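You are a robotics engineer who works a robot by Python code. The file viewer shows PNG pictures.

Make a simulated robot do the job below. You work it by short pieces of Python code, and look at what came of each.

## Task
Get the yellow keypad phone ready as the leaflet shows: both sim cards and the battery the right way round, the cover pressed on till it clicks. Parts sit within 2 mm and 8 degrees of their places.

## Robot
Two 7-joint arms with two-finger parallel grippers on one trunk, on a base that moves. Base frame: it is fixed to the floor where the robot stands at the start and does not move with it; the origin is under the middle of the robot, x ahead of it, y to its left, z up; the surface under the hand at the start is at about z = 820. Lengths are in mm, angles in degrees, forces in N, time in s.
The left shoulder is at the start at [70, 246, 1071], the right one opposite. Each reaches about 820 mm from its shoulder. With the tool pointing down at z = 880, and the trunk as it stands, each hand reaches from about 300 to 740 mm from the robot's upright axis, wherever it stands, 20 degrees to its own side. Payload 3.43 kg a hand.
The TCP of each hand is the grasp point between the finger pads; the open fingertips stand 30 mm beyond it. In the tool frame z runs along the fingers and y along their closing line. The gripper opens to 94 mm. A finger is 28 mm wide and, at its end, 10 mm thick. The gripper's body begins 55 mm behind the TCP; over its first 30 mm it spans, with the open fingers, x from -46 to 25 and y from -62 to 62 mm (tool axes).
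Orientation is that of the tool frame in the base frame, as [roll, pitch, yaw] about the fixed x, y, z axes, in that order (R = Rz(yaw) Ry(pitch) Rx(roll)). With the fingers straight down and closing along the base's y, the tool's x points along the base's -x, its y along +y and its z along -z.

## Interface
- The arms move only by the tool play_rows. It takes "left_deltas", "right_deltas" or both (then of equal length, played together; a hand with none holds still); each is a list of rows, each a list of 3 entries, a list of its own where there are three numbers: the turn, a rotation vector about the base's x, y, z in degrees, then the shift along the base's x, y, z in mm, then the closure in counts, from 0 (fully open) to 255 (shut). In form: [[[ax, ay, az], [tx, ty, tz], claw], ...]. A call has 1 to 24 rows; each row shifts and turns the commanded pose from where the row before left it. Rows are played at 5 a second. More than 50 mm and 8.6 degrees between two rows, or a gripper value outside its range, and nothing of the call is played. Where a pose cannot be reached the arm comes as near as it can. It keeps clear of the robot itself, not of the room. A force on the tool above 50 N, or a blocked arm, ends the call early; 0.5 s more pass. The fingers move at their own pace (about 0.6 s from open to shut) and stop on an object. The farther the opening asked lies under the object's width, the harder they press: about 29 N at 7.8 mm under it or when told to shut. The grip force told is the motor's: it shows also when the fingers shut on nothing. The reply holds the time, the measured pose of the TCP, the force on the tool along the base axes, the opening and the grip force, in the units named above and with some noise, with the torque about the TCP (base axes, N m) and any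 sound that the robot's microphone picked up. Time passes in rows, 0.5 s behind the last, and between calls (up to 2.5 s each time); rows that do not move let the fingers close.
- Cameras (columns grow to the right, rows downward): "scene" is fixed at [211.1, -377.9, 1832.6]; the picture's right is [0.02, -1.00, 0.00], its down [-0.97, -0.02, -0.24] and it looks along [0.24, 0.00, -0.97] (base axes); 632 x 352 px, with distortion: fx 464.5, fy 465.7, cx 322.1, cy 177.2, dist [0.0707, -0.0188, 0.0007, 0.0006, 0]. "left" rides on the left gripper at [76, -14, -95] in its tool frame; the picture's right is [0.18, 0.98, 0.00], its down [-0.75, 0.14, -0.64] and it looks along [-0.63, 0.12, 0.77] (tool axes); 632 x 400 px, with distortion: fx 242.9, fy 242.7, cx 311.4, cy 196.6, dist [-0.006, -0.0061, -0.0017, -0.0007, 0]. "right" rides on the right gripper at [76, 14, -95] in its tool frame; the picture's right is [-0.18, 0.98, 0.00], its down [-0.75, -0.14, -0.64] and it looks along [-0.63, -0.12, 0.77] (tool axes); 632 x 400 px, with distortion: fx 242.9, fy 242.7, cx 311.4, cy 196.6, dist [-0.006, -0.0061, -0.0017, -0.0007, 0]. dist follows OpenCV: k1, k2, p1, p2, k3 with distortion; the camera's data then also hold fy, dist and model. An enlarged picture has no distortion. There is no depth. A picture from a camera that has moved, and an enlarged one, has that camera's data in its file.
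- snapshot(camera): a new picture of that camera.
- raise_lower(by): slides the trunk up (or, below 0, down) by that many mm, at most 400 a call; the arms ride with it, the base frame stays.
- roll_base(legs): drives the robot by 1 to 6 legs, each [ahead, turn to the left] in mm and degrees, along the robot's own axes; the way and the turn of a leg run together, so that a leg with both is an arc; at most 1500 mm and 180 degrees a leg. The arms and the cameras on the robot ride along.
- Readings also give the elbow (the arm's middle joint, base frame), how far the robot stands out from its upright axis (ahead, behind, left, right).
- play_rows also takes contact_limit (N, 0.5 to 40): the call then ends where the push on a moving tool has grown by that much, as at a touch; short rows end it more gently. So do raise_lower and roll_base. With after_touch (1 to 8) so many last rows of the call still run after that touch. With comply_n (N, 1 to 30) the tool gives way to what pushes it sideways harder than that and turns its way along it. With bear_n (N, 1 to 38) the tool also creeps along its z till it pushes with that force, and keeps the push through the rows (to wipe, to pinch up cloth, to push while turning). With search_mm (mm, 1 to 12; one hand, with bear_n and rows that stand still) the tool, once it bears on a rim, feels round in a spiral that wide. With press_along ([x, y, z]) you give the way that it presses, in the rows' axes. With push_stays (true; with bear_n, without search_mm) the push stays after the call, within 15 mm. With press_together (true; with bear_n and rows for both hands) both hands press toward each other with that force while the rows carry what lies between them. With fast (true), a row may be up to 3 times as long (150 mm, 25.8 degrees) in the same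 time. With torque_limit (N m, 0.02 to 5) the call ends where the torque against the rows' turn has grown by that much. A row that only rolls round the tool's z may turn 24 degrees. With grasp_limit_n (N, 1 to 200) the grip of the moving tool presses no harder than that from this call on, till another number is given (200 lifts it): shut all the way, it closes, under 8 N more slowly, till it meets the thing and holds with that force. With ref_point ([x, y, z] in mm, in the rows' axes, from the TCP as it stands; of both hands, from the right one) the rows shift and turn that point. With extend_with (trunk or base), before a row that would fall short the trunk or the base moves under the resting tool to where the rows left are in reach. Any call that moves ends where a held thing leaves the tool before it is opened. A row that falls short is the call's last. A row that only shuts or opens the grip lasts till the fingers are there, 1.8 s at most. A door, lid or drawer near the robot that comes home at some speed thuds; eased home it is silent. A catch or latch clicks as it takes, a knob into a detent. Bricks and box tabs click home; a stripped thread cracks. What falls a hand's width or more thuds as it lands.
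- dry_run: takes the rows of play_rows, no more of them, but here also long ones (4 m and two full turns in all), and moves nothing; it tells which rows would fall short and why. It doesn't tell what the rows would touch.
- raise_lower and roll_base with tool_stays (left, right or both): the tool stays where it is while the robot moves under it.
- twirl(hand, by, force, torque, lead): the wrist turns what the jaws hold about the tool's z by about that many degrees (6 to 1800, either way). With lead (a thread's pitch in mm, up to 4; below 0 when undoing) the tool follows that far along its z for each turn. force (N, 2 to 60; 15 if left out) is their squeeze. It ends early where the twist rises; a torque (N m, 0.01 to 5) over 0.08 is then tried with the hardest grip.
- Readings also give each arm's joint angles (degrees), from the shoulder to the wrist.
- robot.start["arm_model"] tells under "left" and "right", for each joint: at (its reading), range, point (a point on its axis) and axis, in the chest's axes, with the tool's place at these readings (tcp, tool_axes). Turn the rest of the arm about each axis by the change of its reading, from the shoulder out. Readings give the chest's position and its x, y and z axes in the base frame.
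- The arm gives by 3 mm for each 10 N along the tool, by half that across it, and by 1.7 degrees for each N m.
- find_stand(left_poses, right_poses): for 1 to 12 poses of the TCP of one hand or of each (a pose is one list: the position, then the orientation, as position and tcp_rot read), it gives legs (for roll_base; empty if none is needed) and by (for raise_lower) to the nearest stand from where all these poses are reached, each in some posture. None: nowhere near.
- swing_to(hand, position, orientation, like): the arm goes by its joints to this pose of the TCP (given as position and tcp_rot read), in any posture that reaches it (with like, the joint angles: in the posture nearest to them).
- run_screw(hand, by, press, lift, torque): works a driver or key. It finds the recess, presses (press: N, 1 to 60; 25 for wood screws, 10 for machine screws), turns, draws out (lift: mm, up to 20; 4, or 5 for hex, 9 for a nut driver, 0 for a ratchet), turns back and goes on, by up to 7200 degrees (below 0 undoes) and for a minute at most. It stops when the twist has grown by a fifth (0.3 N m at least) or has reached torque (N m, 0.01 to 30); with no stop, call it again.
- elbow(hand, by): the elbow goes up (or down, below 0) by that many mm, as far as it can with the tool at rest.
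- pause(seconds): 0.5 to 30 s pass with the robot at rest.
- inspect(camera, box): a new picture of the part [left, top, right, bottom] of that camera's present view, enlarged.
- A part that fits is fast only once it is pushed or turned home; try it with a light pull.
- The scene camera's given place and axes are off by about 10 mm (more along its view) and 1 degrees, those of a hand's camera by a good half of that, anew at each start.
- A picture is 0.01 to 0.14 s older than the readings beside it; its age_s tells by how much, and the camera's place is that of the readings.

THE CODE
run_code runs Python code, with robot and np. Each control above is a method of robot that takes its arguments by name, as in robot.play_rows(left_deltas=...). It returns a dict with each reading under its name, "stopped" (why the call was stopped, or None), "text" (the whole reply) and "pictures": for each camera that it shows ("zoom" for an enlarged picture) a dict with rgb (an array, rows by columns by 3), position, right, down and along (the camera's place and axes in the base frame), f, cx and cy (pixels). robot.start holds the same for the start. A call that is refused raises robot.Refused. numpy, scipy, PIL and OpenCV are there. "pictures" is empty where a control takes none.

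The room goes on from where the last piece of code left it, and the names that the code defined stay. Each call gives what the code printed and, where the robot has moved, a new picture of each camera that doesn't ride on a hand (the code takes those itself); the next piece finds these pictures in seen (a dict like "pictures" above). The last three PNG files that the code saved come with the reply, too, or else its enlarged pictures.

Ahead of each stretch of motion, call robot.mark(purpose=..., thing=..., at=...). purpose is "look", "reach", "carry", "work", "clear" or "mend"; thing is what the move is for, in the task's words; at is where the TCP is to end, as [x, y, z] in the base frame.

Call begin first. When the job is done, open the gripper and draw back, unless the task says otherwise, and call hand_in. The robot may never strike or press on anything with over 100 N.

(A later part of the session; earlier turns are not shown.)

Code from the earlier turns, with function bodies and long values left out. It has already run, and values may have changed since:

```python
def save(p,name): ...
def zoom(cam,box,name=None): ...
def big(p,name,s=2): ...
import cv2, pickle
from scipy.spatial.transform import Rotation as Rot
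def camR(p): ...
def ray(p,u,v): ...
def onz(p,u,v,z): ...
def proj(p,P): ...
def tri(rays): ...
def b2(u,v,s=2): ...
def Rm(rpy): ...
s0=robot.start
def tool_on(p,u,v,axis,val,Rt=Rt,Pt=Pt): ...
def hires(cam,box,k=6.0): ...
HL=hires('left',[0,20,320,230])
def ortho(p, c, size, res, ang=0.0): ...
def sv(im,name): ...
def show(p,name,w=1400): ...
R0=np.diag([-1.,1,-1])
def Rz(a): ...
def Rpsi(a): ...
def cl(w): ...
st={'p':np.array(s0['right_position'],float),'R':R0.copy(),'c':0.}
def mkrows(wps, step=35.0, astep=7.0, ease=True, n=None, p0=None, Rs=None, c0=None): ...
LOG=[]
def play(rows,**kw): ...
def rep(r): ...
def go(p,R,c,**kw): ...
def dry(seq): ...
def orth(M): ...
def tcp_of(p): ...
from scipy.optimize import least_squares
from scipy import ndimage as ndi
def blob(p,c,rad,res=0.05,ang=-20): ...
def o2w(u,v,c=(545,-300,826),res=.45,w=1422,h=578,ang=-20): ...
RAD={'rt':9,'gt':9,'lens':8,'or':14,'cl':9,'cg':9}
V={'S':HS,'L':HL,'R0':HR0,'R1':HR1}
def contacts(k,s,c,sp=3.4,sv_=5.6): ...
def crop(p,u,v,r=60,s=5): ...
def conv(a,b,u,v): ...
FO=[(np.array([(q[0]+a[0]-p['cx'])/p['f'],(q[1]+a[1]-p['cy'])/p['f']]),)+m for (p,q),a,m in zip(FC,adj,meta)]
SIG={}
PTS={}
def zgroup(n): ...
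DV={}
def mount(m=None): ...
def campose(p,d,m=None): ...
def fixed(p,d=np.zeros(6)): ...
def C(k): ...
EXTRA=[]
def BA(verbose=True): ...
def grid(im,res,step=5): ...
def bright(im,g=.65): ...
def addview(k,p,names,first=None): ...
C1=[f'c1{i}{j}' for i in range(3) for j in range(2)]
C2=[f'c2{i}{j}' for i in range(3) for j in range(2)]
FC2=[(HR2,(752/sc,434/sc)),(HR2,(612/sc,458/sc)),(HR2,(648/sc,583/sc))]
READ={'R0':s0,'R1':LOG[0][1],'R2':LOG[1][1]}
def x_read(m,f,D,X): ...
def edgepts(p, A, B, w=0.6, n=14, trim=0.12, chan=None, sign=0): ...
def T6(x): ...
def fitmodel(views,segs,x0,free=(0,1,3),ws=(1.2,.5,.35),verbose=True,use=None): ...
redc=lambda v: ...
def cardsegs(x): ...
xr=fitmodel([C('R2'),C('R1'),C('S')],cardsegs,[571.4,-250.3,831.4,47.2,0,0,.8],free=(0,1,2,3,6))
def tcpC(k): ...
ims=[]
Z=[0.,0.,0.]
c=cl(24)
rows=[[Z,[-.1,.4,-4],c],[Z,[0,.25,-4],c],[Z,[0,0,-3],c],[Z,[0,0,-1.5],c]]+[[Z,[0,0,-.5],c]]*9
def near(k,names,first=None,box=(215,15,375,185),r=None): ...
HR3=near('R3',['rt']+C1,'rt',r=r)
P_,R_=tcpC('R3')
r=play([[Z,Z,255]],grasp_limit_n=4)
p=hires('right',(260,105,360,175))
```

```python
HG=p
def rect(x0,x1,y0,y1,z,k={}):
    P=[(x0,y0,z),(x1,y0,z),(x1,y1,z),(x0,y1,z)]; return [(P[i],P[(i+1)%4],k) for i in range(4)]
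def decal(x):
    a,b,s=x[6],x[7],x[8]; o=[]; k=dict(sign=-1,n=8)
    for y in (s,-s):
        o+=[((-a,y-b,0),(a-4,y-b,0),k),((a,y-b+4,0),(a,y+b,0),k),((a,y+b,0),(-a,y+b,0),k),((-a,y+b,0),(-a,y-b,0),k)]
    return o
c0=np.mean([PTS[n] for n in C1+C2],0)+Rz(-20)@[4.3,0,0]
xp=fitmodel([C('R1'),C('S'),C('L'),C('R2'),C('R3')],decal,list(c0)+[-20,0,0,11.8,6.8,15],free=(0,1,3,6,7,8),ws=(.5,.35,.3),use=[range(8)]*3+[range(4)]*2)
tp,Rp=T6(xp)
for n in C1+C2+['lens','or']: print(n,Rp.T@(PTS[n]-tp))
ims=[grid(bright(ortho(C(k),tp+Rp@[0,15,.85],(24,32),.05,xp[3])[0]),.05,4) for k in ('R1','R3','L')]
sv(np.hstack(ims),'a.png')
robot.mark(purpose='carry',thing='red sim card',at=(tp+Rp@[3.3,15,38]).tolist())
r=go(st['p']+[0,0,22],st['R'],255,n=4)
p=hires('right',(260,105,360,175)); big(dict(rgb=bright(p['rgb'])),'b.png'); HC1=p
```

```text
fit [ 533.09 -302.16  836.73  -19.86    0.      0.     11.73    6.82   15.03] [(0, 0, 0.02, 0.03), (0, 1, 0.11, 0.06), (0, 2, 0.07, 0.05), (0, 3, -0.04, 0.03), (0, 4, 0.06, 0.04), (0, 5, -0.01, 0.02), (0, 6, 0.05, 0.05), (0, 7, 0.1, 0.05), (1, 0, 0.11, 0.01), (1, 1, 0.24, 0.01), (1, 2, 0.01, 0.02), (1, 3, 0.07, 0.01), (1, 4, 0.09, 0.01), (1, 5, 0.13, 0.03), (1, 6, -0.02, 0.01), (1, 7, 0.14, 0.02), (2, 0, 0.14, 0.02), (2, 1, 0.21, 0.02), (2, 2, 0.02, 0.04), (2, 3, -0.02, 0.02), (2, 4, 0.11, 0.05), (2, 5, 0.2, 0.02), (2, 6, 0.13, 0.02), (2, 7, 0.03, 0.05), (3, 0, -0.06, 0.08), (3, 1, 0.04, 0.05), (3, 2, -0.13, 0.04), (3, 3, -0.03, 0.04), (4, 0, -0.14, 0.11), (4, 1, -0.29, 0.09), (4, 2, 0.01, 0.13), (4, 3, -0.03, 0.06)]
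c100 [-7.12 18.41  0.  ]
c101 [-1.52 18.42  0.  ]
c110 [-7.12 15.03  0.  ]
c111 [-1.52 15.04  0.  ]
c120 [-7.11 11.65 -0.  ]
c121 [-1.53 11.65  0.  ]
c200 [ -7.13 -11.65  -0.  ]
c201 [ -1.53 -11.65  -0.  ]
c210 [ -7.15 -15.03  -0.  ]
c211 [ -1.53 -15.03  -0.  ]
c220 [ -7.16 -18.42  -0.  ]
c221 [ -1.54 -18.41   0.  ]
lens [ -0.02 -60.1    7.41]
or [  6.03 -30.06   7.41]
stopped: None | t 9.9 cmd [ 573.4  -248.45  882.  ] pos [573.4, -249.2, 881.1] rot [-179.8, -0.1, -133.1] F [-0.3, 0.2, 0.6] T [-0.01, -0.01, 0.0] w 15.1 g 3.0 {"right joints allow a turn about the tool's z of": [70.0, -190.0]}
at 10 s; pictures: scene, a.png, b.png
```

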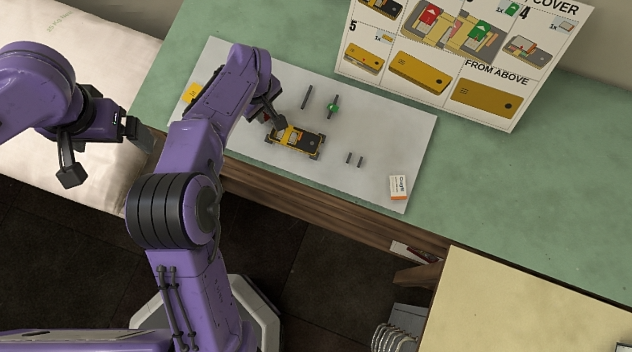

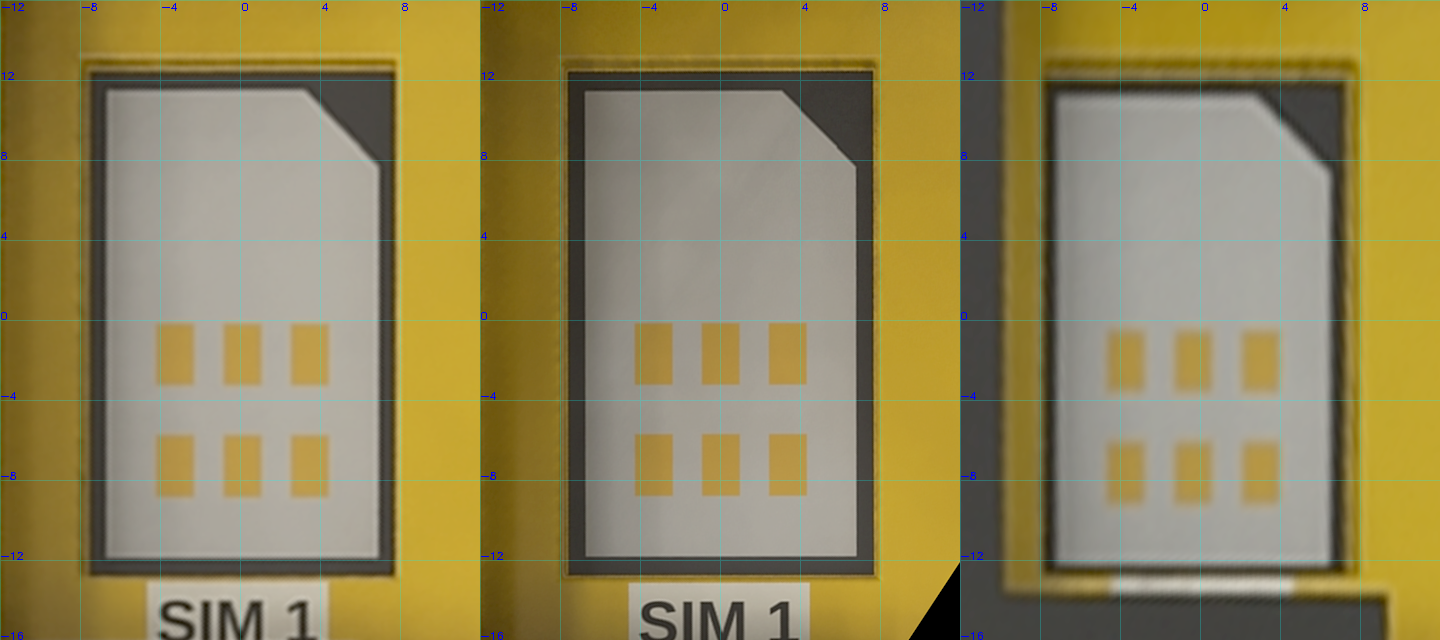

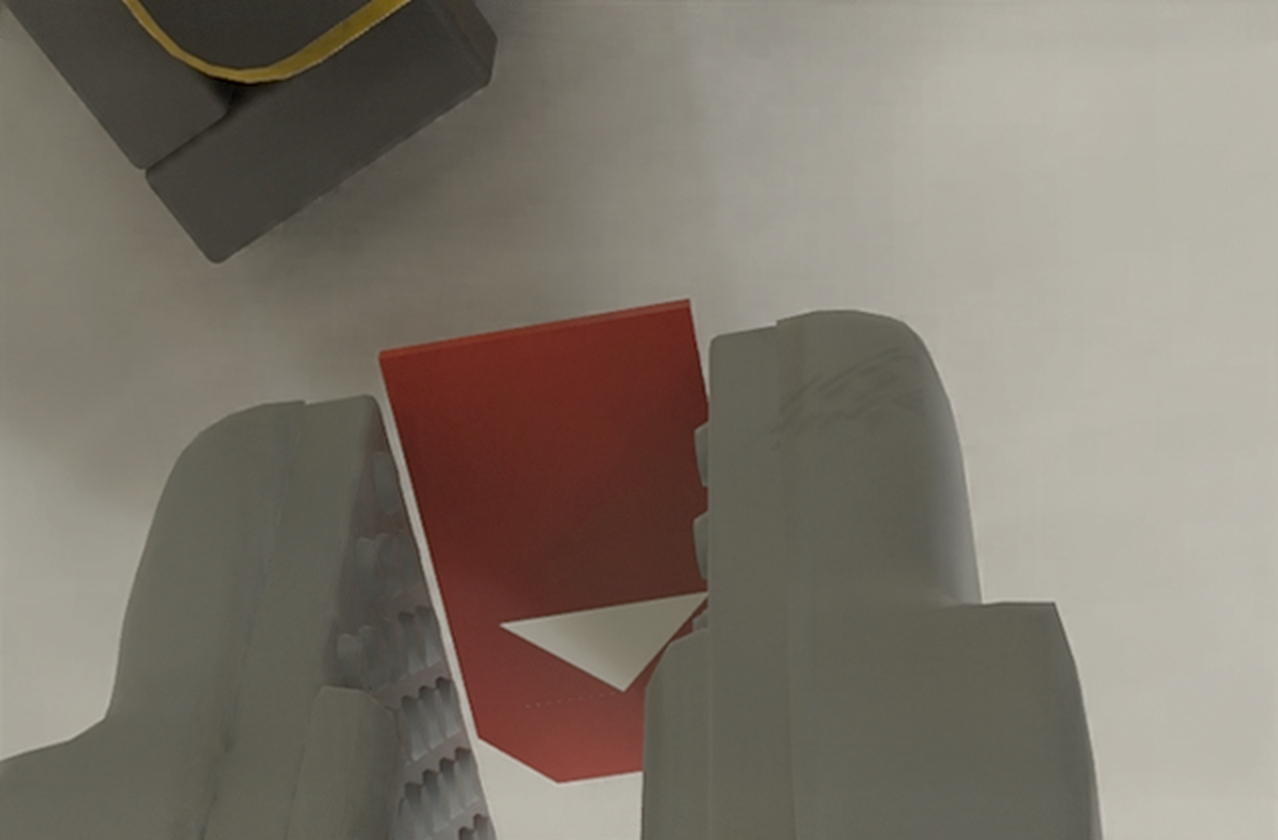

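```python
def handcam(p):
    # camera in a hand-fixed frame: origin TCP, x = -tool x, y = tool y, z up
    t,M=mount(); q=dict(p); R=R0@M; q.update(position=R0@t,right=R[:,0],down=R[:,1],along=R[:,2]); return q
def heldsegs(x):
    k=dict(chan=CH,sign=-1)
    return [((-12.5,-7.5,0),(9,-7.5,0),k),((9,-7.5,0),(12.5,-4,0),dict(n=4,trim=.25,**k)),((12.5,-4,0),(12.5,0.3,0),dict(n=5,**k)),((-8,7.5,-x[6]),(-12.5,7.5,-x[6]),dict(n=6,**k)),((-12.5,7.5,-x[6]),(-12.5,-7.5,-x[6]),dict(n=10,**k))]
CH=lambda v:-v[:,1]
P_,R_=tcpC('R3'); print('triangle in hand at R3',R0@R_.T@(PTS['rt']-P_))
xr=fitmodel([C('R3'),C('R2'),C('R1'),C('S')],cardsegs,xr,free=(0,1,2,3,6)); print(R0@R_.T@(xr[:3]-P_), T6(xr)[1].T@(PTS['rt']-xr[:3]))
zc=(R0@R_.T@(xr[:3]-P_))[2]
xh=fitmodel([handcam(HC1)],heldsegs,[-3.3,0,zc,0,0,0,.85],free=(0,1,3))
xh2=fitmodel([handcam(HC1)],heldsegs,xh,free=(0,1,2,3,5))
def target(xh,local,z,dpsi=0):
    psi=xp[3]+dpsi-xh[3]; P=tp+Rp@np.array(local)-Rz(psi)@np.r_[xh[:2],0]; P[2]=z; return P,psi
Pg,psi=target(xh,[0,15.03,0],877.5); print(Pg,psi)
mid=(st['p']+Pg)/2; mid[2]=885
r=play(mkrows([(mid,Rpsi((47.2+psi)/2),255),(Pg,Rpsi(psi),255)]))
HR4=hires('right',(170,60,385,190)); show(bright(HR4['rgb']),'a.png')
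big(zoom('left',[100,70,205,140]),'b.png')
```

```text
triangle in hand at R3 [  1.07   1.04 -29.48]
fit [ 571.53 -249.8   831.7    47.25    0.      0.      1.15] [(0, 0, -0.53, 0.04), (0, 1, -0.76, 0.05), (0, 2, -0.23, 0.03), (0, 3, 1.09, 0.94), (0, 4, -0.01, 0.18), (1, 0, 0.94, 0.13), (1, 1, 0.52, 0.02), (1, 2, 0.14, 0.08), (1, 3, -0.25, 0.14), (1, 4, 0.11, 0.12), (2, 0, 0.47, 0.06), (2, 1, 0.32, 0.03), (2, 2, 0.07, 0.04), (2, 3, 0.27, 0.03), (2, 4, -0.17, 0.02), (3, 0, 0.31, 0.05), (3, 1, 0.2, 0.03), (3, 2, 0.01, 0.02), (3, 3, 0.24, 0.03), (3, 4, 0.2, 0.04)]
[ -3.03   0.64 -29.72] [4.09 0.39 0.22]
fit [ -3.01  -0.05 -29.72  -0.15   0.     0.     0.85] [(0, 0, 0.02, 0.07), (0, 1, 0.33, 0.07), (0, 2, 0.86, 0.02), (0, 3, 0.17, 0.06), (0, 4, 0.28, 0.19)]
fit [ -3.17   0.02 -29.38   0.03   0.    -0.26   0.85] [(0, 0, 0.0, 0.06), (0, 1, -0.08, 0.05), (0, 2, 0.05, 0.05), (0, 3, 0.0, 0.08), (0, 4, -0.01, 0.07)]
[ 541.04 -288.99  877.5 ] -19.702581781625415
stopped: None | t 13.2 cmd [ 541.04 -288.99  877.5 ] pos [540.7, -290.5, 877.6] rot [180.0, 0.2, 160.6] F [0.1, 0.2, -0.6] T [0.0, 0.02, 0.01] w 15.1 g 3.0 {"right joints allow a turn about the tool's z of": [50.0, -250.0]}
at 13 s; pictures: scene, a.png, b.png
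```

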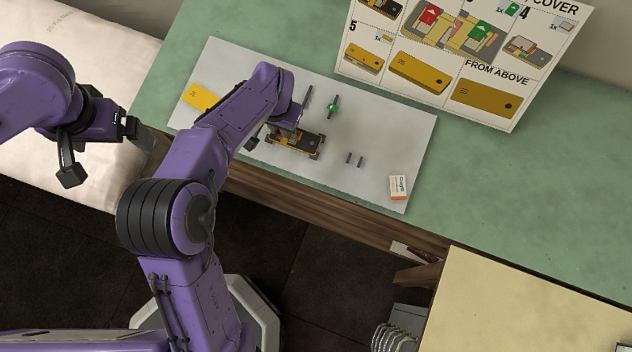

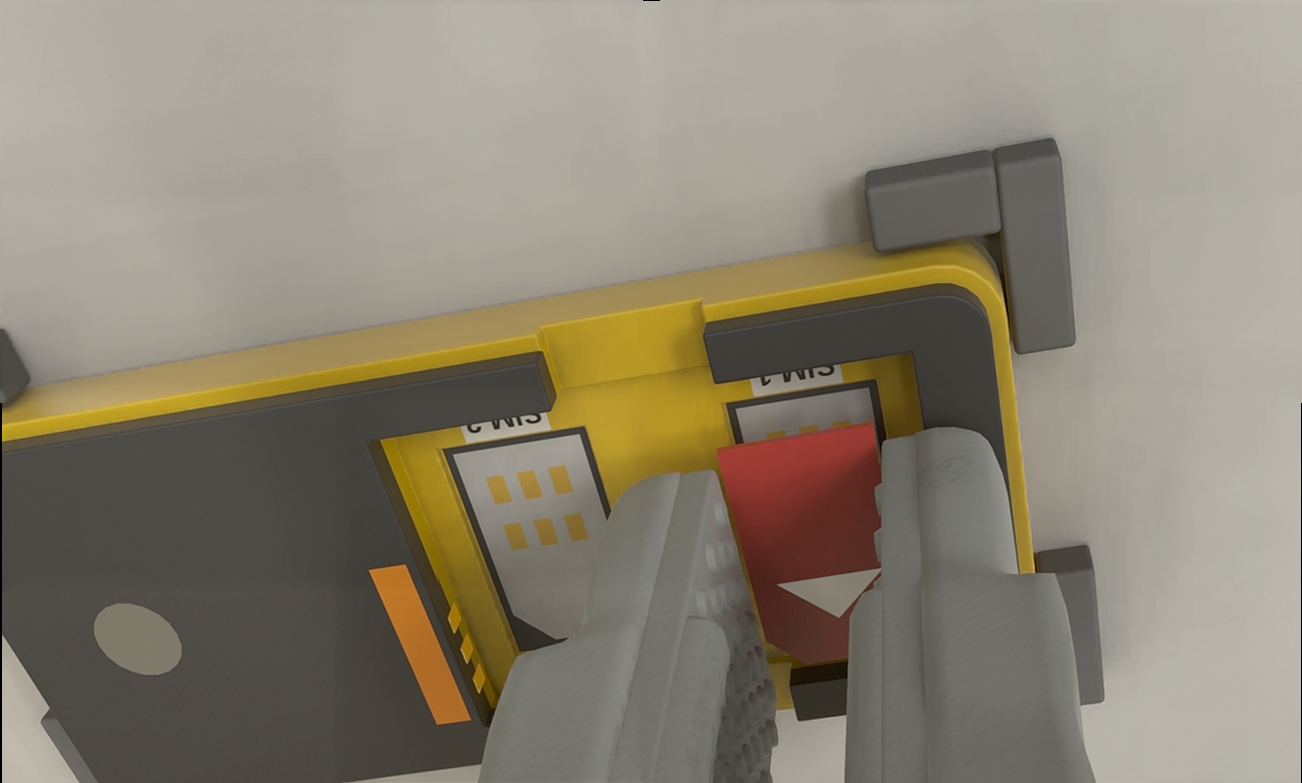

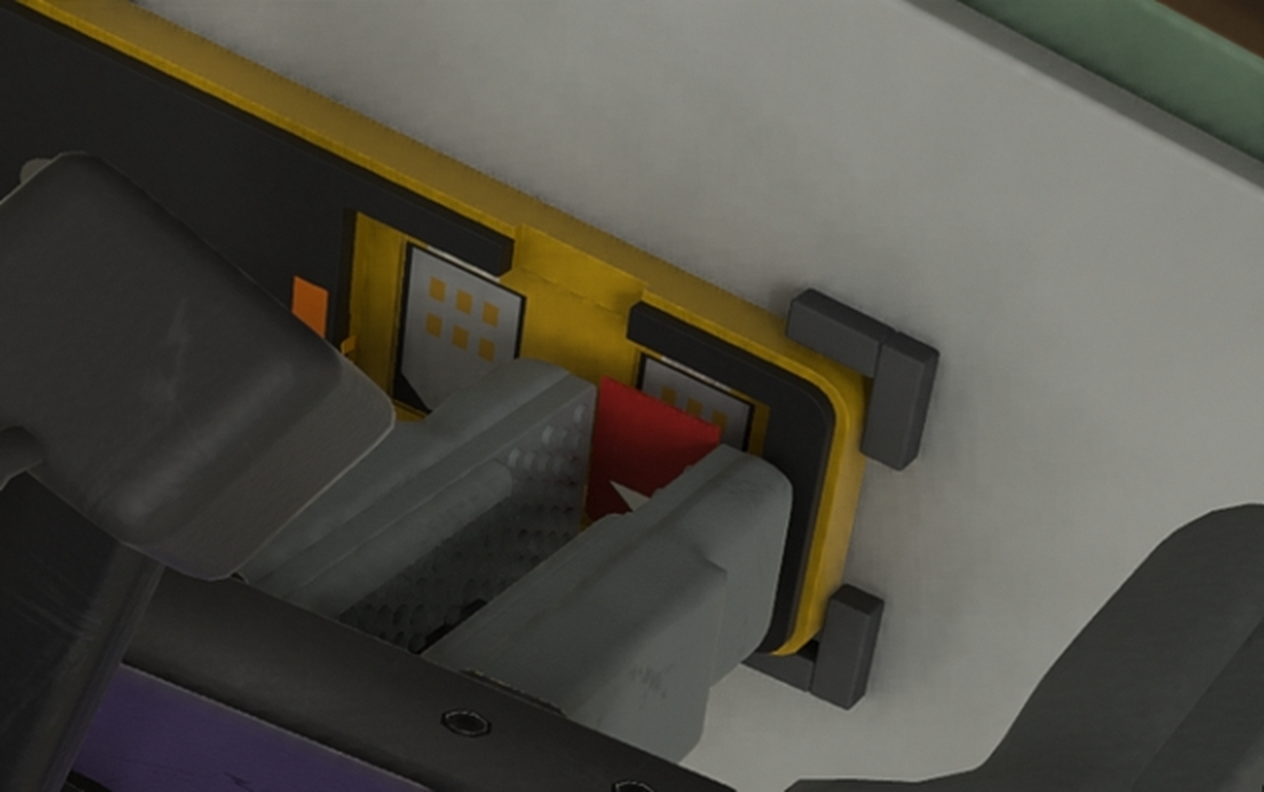

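```python
addview('R4',HR4,['lens','or']+C2,'lens'); READ['R4']=r; SIG['rt']=1.0; SIG['gt']=.6; BA()
def decal2(x):
    a,b,s=x[6],x[7],x[8]; k=dict(sign=-1,n=8); k3=dict(sign=-1,n=3,trim=.3)
    return decal(x)+[((-a,s-b,0),(-a+3,s-b,0),k3),((-a+3,s+b,0),(-a,s+b,0),k3),((-a+6,-s+b,0),(-a,-s+b,0),k3)]
xp[2]=PTS['c110'][2]
xp=fitmodel([C('R1'),C('S'),C('L'),C('R2'),C('R3'),C('R4')],decal2,xp,free=(0,1,3,6,7,8),ws=(.5,.35,.3),use=[range(8)]*3+[range(4)]*2+[[3,4,7,8,9,10]])
tp,Rp=T6(xp)
PL={n:Rp.T@(PTS[n]-tp) for n in C1+C2+['lens','or']}; print(PL['lens'],PL['or'],PL['c110'],PL['c210'])
P_,R_=tcpC('R4'); print(P_,Rot.from_matrix(R_@R0.T).as_euler('xyz',degrees=True))
xh=fitmodel([handcam(HC1)],heldsegs,xh2,free=(0,1,2,3,5))
CH=lambda v:-v[:,1]
print('now',fitmodel([handcam(HR4)],heldsegs,xh,free=(0,1,3),ws=(.3,),use=[[0,1,3,4]]))
cw=P_+R_@R0@xh[:3]; print('card in phone',Rp.T@(cw-tp), Rot.from_matrix(Rp.T@R_@R0@T6(xh)[1]).as_euler('xyz',degrees=True))
def drawpoly(im,p,P,col=(0,255,255),s=1,closed=True):
    uv=(proj(p,np.array(P))+.5)*s-.5; cv2.polylines(im,[np.int32(uv*16)],closed,col,1,cv2.LINE_AA,4)
CARD=np.array([(-12.5,-7.5,0),(9,-7.5,0),(12.5,-4,0),(12.5,7.5,0),(-12.5,7.5,0)])
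pl=hires('left',(110,75,200,135)); print(pl['position'],HL['position'])
for k_ in ('position','right','down','along'): pl[k_]=HL[k_]
pl=fixed(pl,DV['L'])
print([ (blob(pl,PTS[n],3.2)[2]-PTS[n])[:2] for n in C2])
ims=[grid(bright(ortho(q,cw,(30,34),.05,xp[3])[0]),.05,2.5) for q in (C('R4'),pl)]
sv(np.hstack(ims),'a.png')
```

```text
off [ 1.28 -1.5   0.  ]
lens 65.4 [ 1.28 -1.5 ] | or 82.0 [ 1.35 -1.39] | c200 6.0 [ 1.4  -1.27] | c201 5.9 [ 1.41 -1.28] | c210 5.8 [ 1.42 -1.28] | c211 5.9 [ 1.42 -1.29] | c220 6.0 [ 1.4  -1.28] | c221 5.9 [ 1.42 -1.32] | 
mount [-2.46  4.86 -4.59  0.93  0.39 -0.04] sd [0.35 0.26 0.49 0.09 0.11 0.08] finger [13.8   0.87 30.  ] [0.09 0.09 0.3 ]
{'m': 0.9, 'f': 0.35, 'oS': 0.18, 'dS': 0.47, 'oL': 0.17, 'dL': 0.73, 'oR0': 0.16, 'dR0': 0.3, 'oR1': 0.29, 'dR1': 0.66, 'oR2': 0.21, 'dR2': 0.84, 'oR3': 0.4, 'dR3': 0.64, 'oR4': 0.24, 'dR4': 0.93, 'fing': 0.61, 'z': 0.06, 'x0': 0.66, 'x1': 0.23}
S [-7.53 -5.61 -9.13 -0.19  0.44  0.04]
L [ 5.67  1.04 -4.67 -0.02 -0.16 -0.58]
R0 [-0.   -0.09 -0.31 -0.01 -0.06 -0.01]
R1 [-0.27  0.89  0.01  0.03 -0.04  0.  ]
R2 [ 0.91 -0.13  0.81  0.03  0.01  0.03]
R3 [-0.71 -0.2   0.24 -0.01  0.03  0.1 ]
R4 [-1.12  0.5  -0.43  0.01 -0.    0.08]
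b1 [ 445.62 -563.26  837.01] [2.54 1.99 8.11]
b2 [ 393.05 -564.27  842.92] [ 2.34  2.71 10.89]
c110 [ 531.37 -285.93  837.43] [0.35 0.26 0.64]
c210 [ 521.16 -314.17  837.43] [0.35 0.26 0.64]
cg [627.44 -86.96 836.42] [0.6  0.53 0.76]
cl [ 585.32 -154.92  836.43] [0.48 0.4  0.76]
gt [ 600.09 -400.09  840.71] [0.47 0.32 0.69]
lens [ 512.55 -358.91  844.85] [0.36 0.28 0.64]
m1 [551.26 -32.86 830.75] [0.77 0.86 1.26]
m2 [ 360.71 -559.15  830.75] [0.69 0.75 1.26]
or [ 528.4  -332.74  844.84] [0.35 0.26 0.64]
rt [ 573.78 -247.01  832.78] [0.67 0.46 1.32]
fit [ 532.95 -302.47  837.43  -19.89    0.      0.     11.72    6.81   15.01] [(0, 0, 0.03, 0.02), (0, 1, 0.1, 0.07), (0, 2, 0.1, 0.03), (0, 3, -0.0, 0.04), (0, 4, 0.04, 0.03), (0, 5, 0.11, 0.02), (0, 6, 0.12, 0.03), (0, 7, 0.01, 0.06), (1, 0, 0.12, 0.02), (1, 1, 0.24, 0.01), (1, 2, 0.03, 0.03), (1, 3, 0.07, 0.01), (1, 4, 0.1, 0.01), (1, 5, 0.18, 0.02), (1, 6, -0.01, 0.01), (1, 7, 0.1, 0.02), (2, 0, 0.14, 0.02), (2, 1, 0.21, 0.02), (2, 2, 0.07, 0.03), (2, 3, -0.02, 0.02), (2, 4, 0.12, 0.04), (2, 5, 0.26, 0.02), (2, 6, 0.15, 0.03), (2, 7, -0.04, 0.05), (3, 0, -0.13, 0.05), (3, 1, -0.08, 0.03), (3, 2, -0.15, 0.02), (3, 3, -0.19, 0.04), (4, 0, -0.09, 0.04), (4, 1, -0.23, 0.05), (4, 2, -0.02, 0.07), (4, 3, -0.11, 0.01), (5, 3, 0.18, 0.04), (5, 4, 0.07, 0.03), (5, 7, 0.23, 0.02), (5, 8, 0.08, 0.03), (5, 9, -0.09, 0.02), (5, 10, 0.06, 0.03)]
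[  0.02 -60.01   7.41] [  6.02 -30.02   7.4 ] [-7.11 15.01  0.  ] [ -7.11 -15.01  -0.  ]
[ 541.18 -289.61  877.26] [ -0.01  -0.13 -19.36]
fit [ -3.34   0.06 -29.12   0.03   0.    -0.27   0.85] [(0, 0, 0.0, 0.06), (0, 1, -0.07, 0.05), (0, 2, 0.04, 0.04), (0, 3, 0.01, 0.08), (0, 4, -0.01, 0.09)]
fit [ -3.34   0.06 -29.12   0.24   0.    -0.27   0.85] [(0, 0, -0.04, 0.42), (0, 1, -0.03, 0.08), (0, 3, -0.37, 1.45), (0, 4, 0.02, 0.48)]
now [ -3.34   0.06 -29.12   0.24   0.    -0.27   0.85]
card in phone [ 0.09 14.92 10.7 ] [-0.01 -0.4   0.56]
[ 345.4  -68.  1232.4] [ 345.3  -67.8 1232.5]
[array([-0.06, -0.08]), array([-0.06, -0.05]), array([-0.07, -0.06]), array([-0.07, -0.07]), array([-0.05, -0.06]), array([-0.06, -0.08])]
at 13 s; pictures: a.png
```

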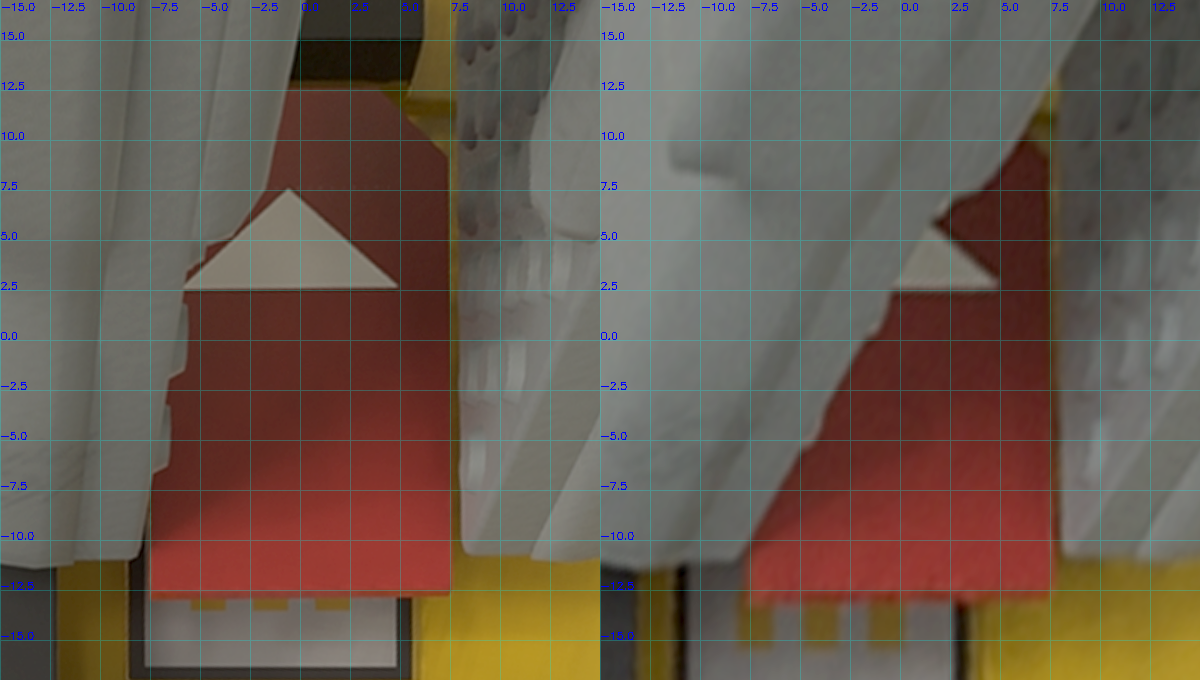

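```python
def phonesegs():
    return decal2(xp)
def locate(p,names,use,first='lens',segs=None,verbose=True,r=None):
    # returns view correction d so that phone model (tp,Rp) matches
    d=np.zeros(6); segs=phonesegs() if segs is None else segs
    if first:
        b=blob(fixed(p),tp+Rp@PL[first],RAD.get(first,3.2)); d[:3]=tp+Rp@PL[first]-b[2]
    for w in (.6,.35,.3):
        q=fixed(p,d); B=[];E=[]
        for n in names:
            X=tp+Rp@PL[n]; b=blob(q,X,RAD.get(n,3.2))
            if b and np.linalg.norm(b[2]-X)<1.5: B.append((X,b[0]))
        for si in use:
            A,Bb,kw=segs[si]; A=tp+Rp@A; Bb=tp+Rp@Bb; e=edgepts(q,A,Bb,w,**kw)
            if len(e)>1: E.append((A,Bb,e[:,:2],si))
        def res(d,det=False):
            q=fixed(p,d); o=[d/np.r_[[.9]*3,[.12]*3]]
            for X,uv in B: o.append((proj(q,X)[0]-uv)/.2)
            for A,Bb,uv,si in E:
                a,b=proj(q,np.array([A,Bb])); t=(b-a)/np.linalg.norm(b-a); o.append((uv-a)@[-t[1],t[0]]/.35)
            return o if det else np.concatenate(o)
        d=least_squares(res,d,loss='cauchy',f_scale=3).x
    P,R=tcp_of(p); P=P+d[:3]; R=Rot.from_rotvec(d[3:],degrees=True).as_matrix()@R
    if verbose: print('d',d,'res',[round(float(np.sqrt(np.mean(x**2))),1) for x in res(d,True)],'TCP',P,Rot.from_matrix(R@R0.T).as_euler('xyz',degrees=True))
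    return d,P,R
def held(P,R,xh):
    cw=P+R@R0@xh[:3]; a=Rp.T@(cw-tp); e=Rot.from_matrix(Rp.T@R@R0@T6(xh)[1]).as_euler('xyz',degrees=True); print('held in phone',a,e); return a,e
d,P_,R_=locate(HR4,['lens','or']+C2,[3,4,7,8,9,10]); held(P_,R_,xh)
r=play([[Z,Z,255]])
p=hires('right',(170,95,385,190)); d,P_,R_=locate(p,['lens','or']+C2,[3,4,7,8,9,10]); held(P_,R_,xh)
```

```text
d [-1.06  0.49 -0.41  0.05  0.07  0.08] res [0.7, 0.3, 1.1, 0.3, 0.1, 0.4, 0.1, 0.5, 0.3, 0.1, 0.2, 0.3, 0.2, 0.1, 0.2] TCP [ 541.24 -289.63  877.27] [ -0.01  -0.05 -19.36]
held in phone [ 0.11 14.92 10.72] [-0.01 -0.32  0.56]
stopped: None | t 13.5 cmd [ 541.04 -288.99  877.5 ] pos [540.8, -290.4, 877.6] rot [180.0, 0.2, 160.6] F [-0.6, -0.2, 0.4] T [0.02, 0.0, -0.02] w 15.1 g 2.8 {'left_mean force': [-0.27, -0.47, -0.29], 'right_mean force': [0.5, -0.05, 0.17], "right joints allow a turn about the tool's z of": [50.0, -250.0]}
d [-1.2   0.26 -0.62  0.07  0.05 -0.04] res [0.7, 0.4, 0.7, 0.3, 0.1, 0.5, 0.1, 0.4, 0.1, 0.1, 0.2, 0.4, 0.2, 0.1, 0.2] TCP [ 541.34 -289.75  877.18] [  0.02  -0.07 -19.47]
held in phone [ 0.25 14.87 10.63] [ 0.02 -0.34  0.45]
at 14 s; pictures: scene, 151_zoom.png, 152_zoom.png, 153_zoom.png
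```

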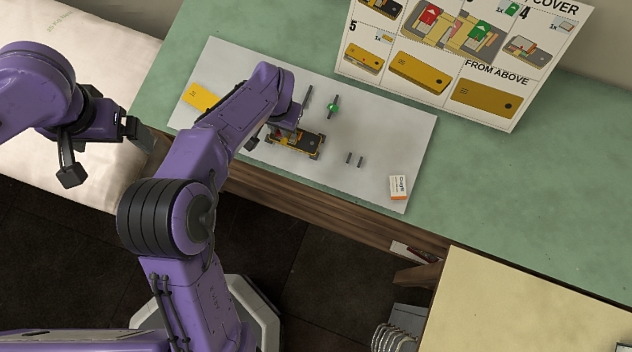

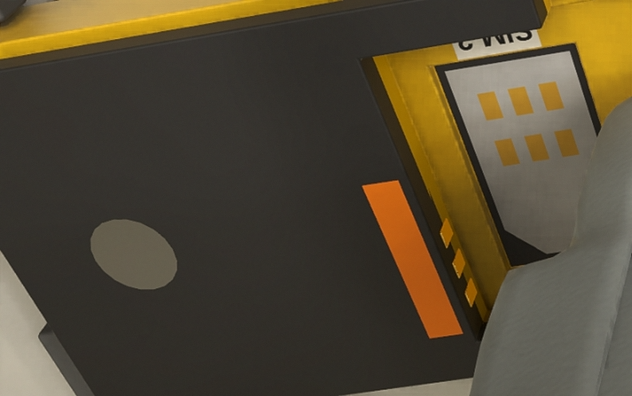

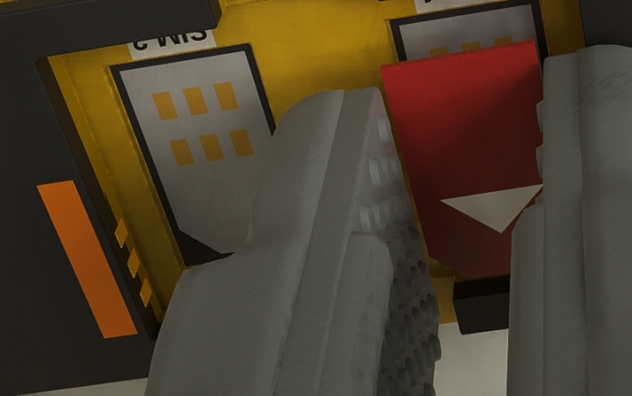

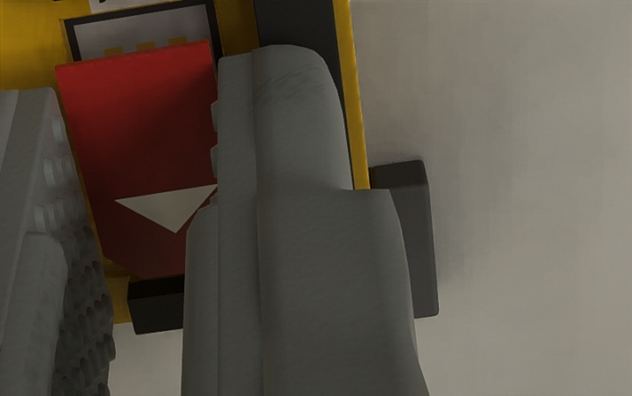

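```python
def nudge(dl,dz,dpsi,c=255,n=2,tail=1,**kw):
    d=Rp@np.array([dl[0],dl[1],0.]); d[2]=dz
    return play([[[0,0,dpsi/n],(d/n).tolist(),c]]*n+[[Z,Z,c]]*tail,**kw)
r=nudge([-.3,.14],-1.5,-.4)
p=hires('right',(170,100,385,180)); d,P_,R_=locate(p,['lens','or']+C2,[3,4,7,8,9,10]); held(P_,R_,xh); show(bright(p['rgb']),'a.png',800)
```

```text
stopped: None | t 14.2 cmd [ 540.81 -288.75  876.  ] pos [540.2, -290.5, 877.4] rot [180.0, 0.2, 160.1] F [0.3, -0.1, -0.6] T [0.02, 0.01, 0.01] w 15.1 g 3.1 {"right joints allow a turn about the tool's z of": [50.0, -250.0]}
d [-0.01 -0.86  0.22  0.06  0.01 -0.08] res [0.5, 0.8, 15.0, 0.5, 0.3, 0.2, 0.1, 0.5, 0.1, 0.1, 0.1, 0.3, 0.1, 0.1, 0.2] TCP [ 540.68 -289.72  877.14] [ -0.01  -0.04 -19.96]
held in phone [-0.39 14.67 10.59] [-0.01 -0.31 -0.04]
at 14 s; pictures: scene, a.png
```

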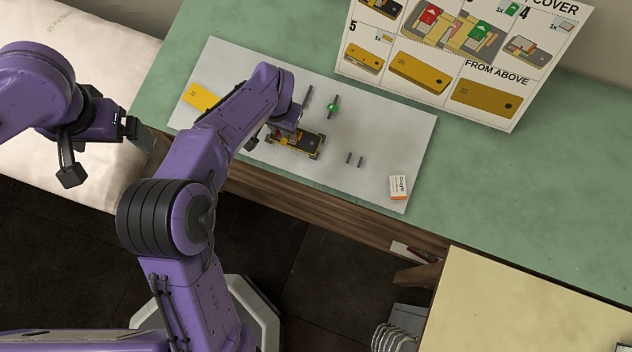

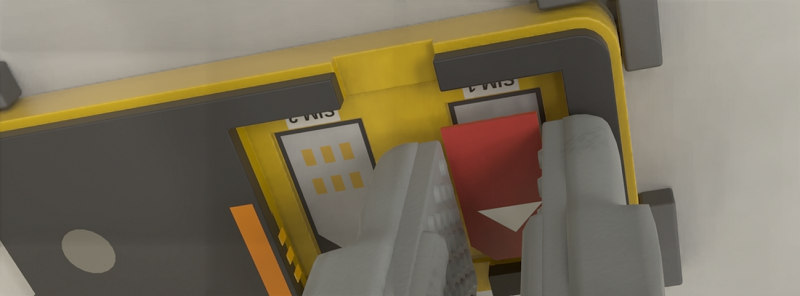

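```python
print(LOG[-3][1]['right_joint angles'],LOG[-2][1]['right_joint angles'],LOG[-1][1]['right_joint angles'])
r=nudge([.35,.34],-.8,0); print(r['right_joint angles'])
p=hires('right',(170,100,385,190)); d,P_,R_=locate(p,['lens','or']+C2,[3,4,7,8,9,10]); held(P_,R_,xh); show(bright(p['rgb']),'a.png',800)
```

```text
[137.8, -11.3, -16.4, 93.4, 41.0, -58.0, 12.7] [137.8, -11.2, -16.4, 93.4, 40.9, -57.9, 12.7] [137.8, -11.3, -16.4, 93.6, 41.1, -57.8, 13.1]
stopped: None | t 15.0 cmd [ 541.25 -288.55  875.2 ] pos [540.8, -288.1, 876.4] rot [180.0, 0.2, 160.1] F [-0.7, -0.9, 0.3] T [0.01, 0.01, 0.05] w 15.1 g 3.3 {"right joints allow a turn about the tool's z of": [50.0, -250.0]}
[137.7, -11.4, -16.3, 93.5, 41.1, -57.7, 13.1]
d [-0.6  -0.08 -0.1   0.05  0.01 -0.  ] res [0.3, 0.5, 0.3, 0.5, 0.3, 0.3, 0.0, 0.2, 0.2, 0.2, 0.2, 0.4, 0.1, 0.1, 0.2] TCP [ 540.99 -288.87  875.73] [  0.01  -0.07 -19.95]
held in phone [-0.37 15.6   9.18] [ 0.01 -0.34 -0.03]
at 15 s; pictures: scene, a.png
```

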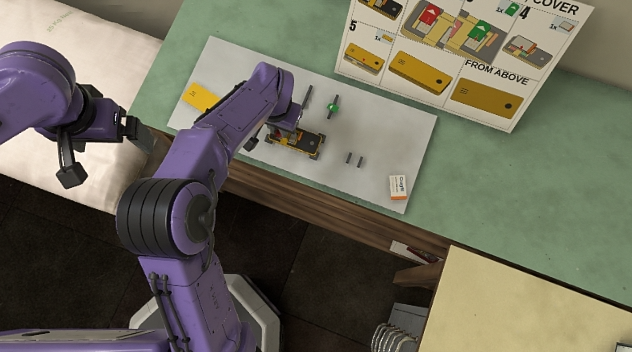

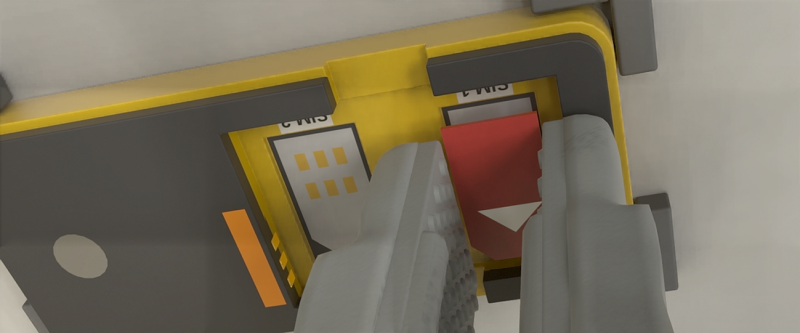

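```python
r=nudge([.35,-.45],0,0); print(r['right_joint angles'])
p=hires('right',(170,100,385,190)); d,P_,R_=locate(p,['lens','or']+C2,[3,4,7,8,9,10]); held(P_,R_,xh); show(bright(p['rgb']),'a.png',800)
```

```text
stopped: None | t 15.7 cmd [ 541.43 -289.09  875.2 ] pos [541.0, -288.2, 876.3] rot [180.0, 0.2, 160.1] F [-0.1, 0.0, 0.8] T [0.01, 0.0, 0.04] w 15.1 g 3.0 {"right joints allow a turn about the tool's z of": [50.0, -250.0]}
[137.6, -11.4, -16.4, 93.5, 41.1, -57.7, 13.1]
d [-0.63 -0.07 -0.14  0.05  0.02  0.  ] res [0.4, 0.5, 0.4, 0.4, 0.1, 0.3, 0.1, 0.2, 0.1, 0.1, 0.2, 0.4, 0.2, 0.1, 0.2] TCP [ 541.17 -288.96  875.59] [  0.01  -0.06 -19.95]
held in phone [-0.18 15.57  9.04] [ 0.01 -0.33 -0.03]
at 16 s; pictures: scene, a.png
```

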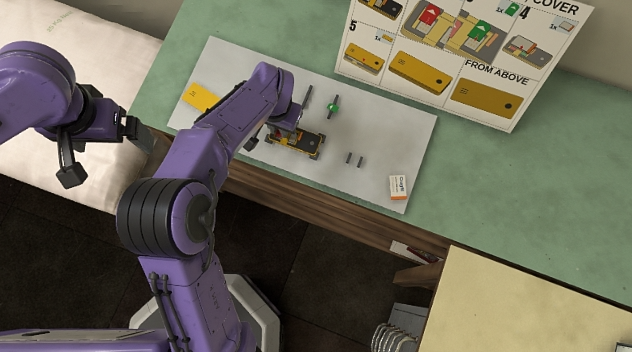

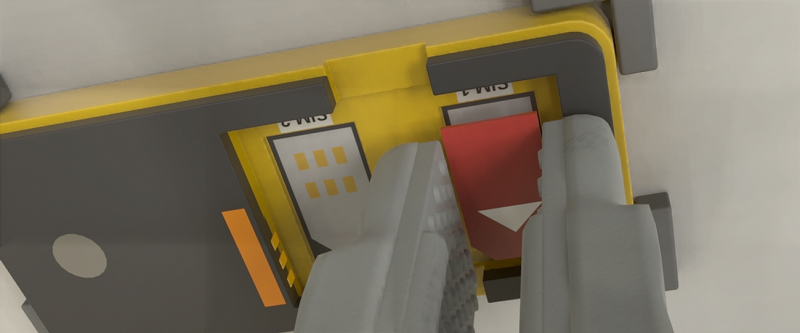

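```python
r=nudge([.1,-.5],0,0); print(r['right_joint angles'])
p=hires('right',(170,100,385,190)); d,P_,R_=locate(p,['lens','or']+C2,[3,4,7,8,9,10]); held(P_,R_,xh); show(bright(p['rgb']),'a.png',800)
```

```text
stopped: None | t 16.4 cmd [ 541.35 -289.6   875.2 ] pos [541.4, -290.0, 875.2] rot [180.0, 0.2, 160.1] F [0.3, 0.6, 0.3] T [-0.02, 0.0, 0.04] w 15.1 g 3.6 {"right joints allow a turn about the tool's z of": [50.0, -250.0]}
[137.6, -11.2, -16.4, 93.4, 41.0, -57.7, 13.0]
d [ 0.81 -0.21 -1.57  0.11 -0.01 -0.06] res [0.9, 0.6, 0.4, 0.5, 0.0, 0.5, 0.1, 0.2, 0.0, 0.1, 0.2, 0.5, 0.2, 0.0, 0.2] TCP [ 541.28 -290.01  875.45] [  0.03  -0.05 -19.96]
held in phone [ 0.28 14.63  8.9 ] [ 0.03 -0.32 -0.04]
at 16 s; pictures: scene, a.png
```

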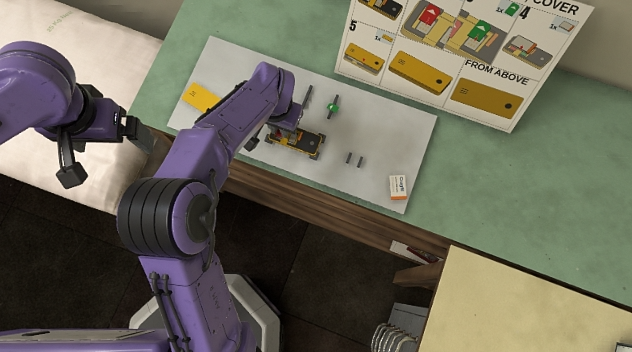

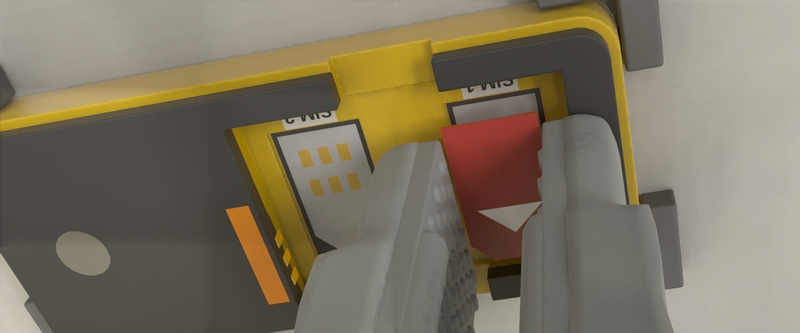

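```python
r=nudge([-.25,.38],1.0,0,n=1,tail=3); print(r['right_joint angles'])
p=hires('right',(170,100,385,190)); d,P_,R_=locate(p,['lens','or']+C2,[3,4,7,8,9,10]); held(P_,R_,xh); show(bright(p['rgb']),'a.png',800)
```

```text
stopped: None | t 17.3 cmd [ 541.25 -289.16  876.2 ] pos [541.3, -290.0, 875.2] rot [180.0, 0.2, 160.1] F [0.6, -0.7, 0.1] T [0.02, 0.01, 0.0] w 15.1 g 3.5 {'left_mean force': [0.06, -0.06, 0.16], 'right_mean force': [-0.03, -0.08, 0.1], "right joints allow a turn about the tool's z of": [50.0, -250.0]}
[137.6, -11.2, -16.4, 93.4, 41.0, -57.7, 13.0]
d [ 0.81 -0.36 -1.59  0.11 -0.01 -0.05] res [0.9, 0.4, 0.4, 0.4, 0.0, 0.5, 0.1, 0.2, 0.0, 0.1, 0.2, 0.4, 0.1, 0.0, 0.2] TCP [ 541.28 -290.05  875.42] [  0.02  -0.05 -19.94]
held in phone [ 0.29 14.58  8.87] [ 0.02 -0.32 -0.02]
at 17 s; pictures: scene, a.png
```

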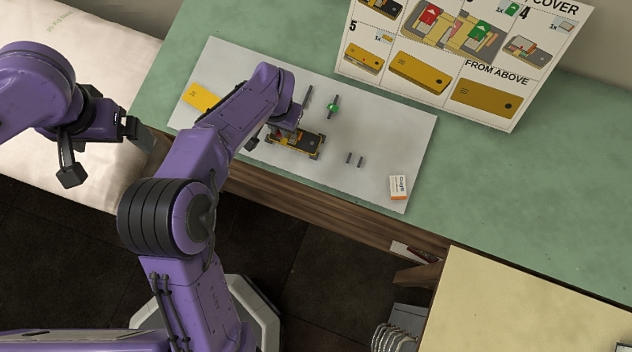

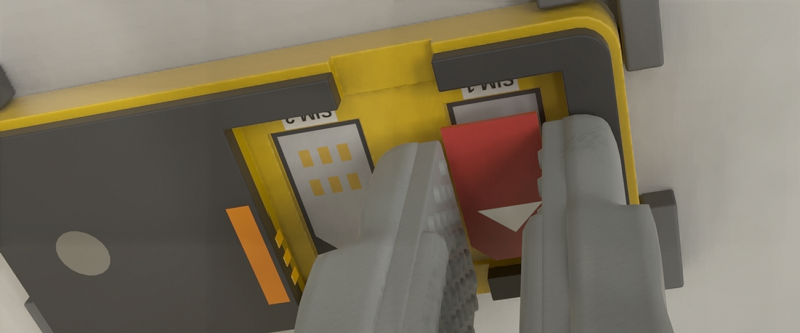

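```python
r=nudge([0,.05],.4,0,n=1,tail=3); print(r['right_joint angles'])
p=hires('right',(170,100,385,190)); d,P_,R_=locate(p,['lens','or']+C2,[3,4,7,8,9,10]); held(P_,R_,xh); show(bright(p['rgb']),'a.png',800)
```

```text
stopped: None | t 18.2 cmd [ 541.26 -289.11  876.6 ] pos [541.5, -289.2, 876.6] rot [180.0, 0.2, 160.1] F [0.3, 0.0, 0.0] T [-0.03, 0.01, -0.01] w 15.1 g 3.3 {'left_mean force': [-0.19, -0.46, -0.13], 'right_mean force': [0.03, 0.22, -0.18], "right joints allow a turn about the tool's z of": [50.0, -250.0]}
[137.7, -11.2, -16.4, 93.4, 41.0, -57.8, 13.1]
d [ 1.04 -0.52 -0.35  0.03  0.01  0.06] res [0.6, 0.5, 0.3, 0.4, 0.1, 0.5, 0.1, 0.1, 0.1, 0.2, 0.2, 0.4, 0.1, 0.1, 0.2] TCP [ 541.41 -290.12  876.27] [  0.02  -0.07 -19.94]
held in phone [ 0.45 14.57  9.72] [ 0.02 -0.34 -0.02]
at 18 s; pictures: scene, a.png
```

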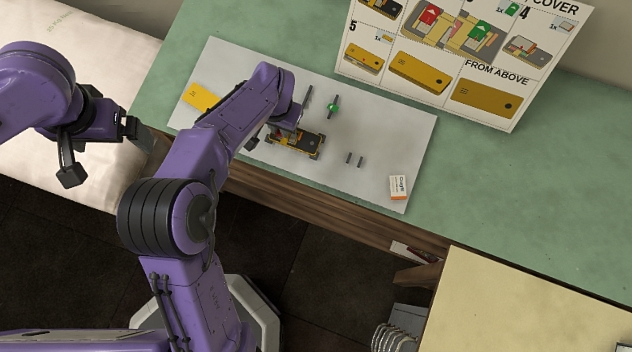

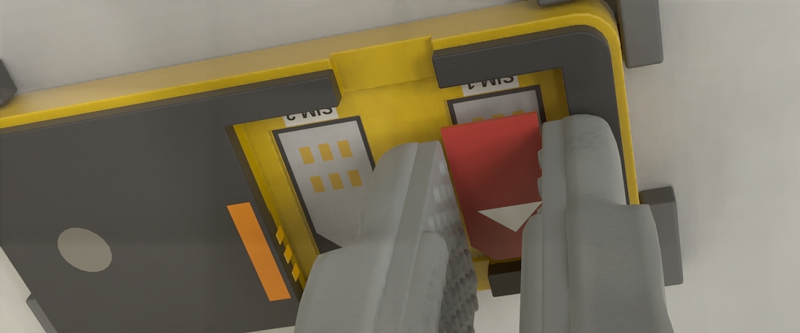

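```python
dd=np.array([541.2,-288.92,875.2])-st['p']
r=play([[Z,dd.tolist(),255]]+[[Z,Z,255]]*3); print(r['right_joint angles'])
p=hires('right',(170,100,385,190)); d,P_,R_=locate(p,['lens','or']+C2,[3,4,7,8,9,10]); held(P_,R_,xh); show(bright(p['rgb']),'a.png',800)
```

```text
stopped: None | t 19.1 cmd [ 541.2  -288.92  875.2 ] pos [541.1, -290.3, 875.7] rot [180.0, 0.2, 160.1] F [-0.8, -0.1, 0.3] T [0.01, 0.02, 0.02] w 15.1 g 2.8 {'left_mean force': [0.02, -0.15, -0.12], 'right_mean force': [-0.24, -0.05, 0.12], "right joints allow a turn about the tool's z of": [50.0, -250.0]}
[137.5, -11.2, -16.4, 93.4, 41.0, -57.7, 13.0]
d [-0.2  -0.47  0.08  0.07  0.04  0.04] res [0.4, 0.5, 0.6, 0.5, 0.0, 0.2, 0.1, 0.4, 0.2, 0.1, 0.2, 0.4, 0.2, 0.1, 0.2] TCP [ 541.54 -290.2   875.09] [ -0.01  -0.1  -19.96]
held in phone [ 0.61 14.53  8.54] [-0.01 -0.37 -0.04]
at 19 s; pictures: scene, a.png
```

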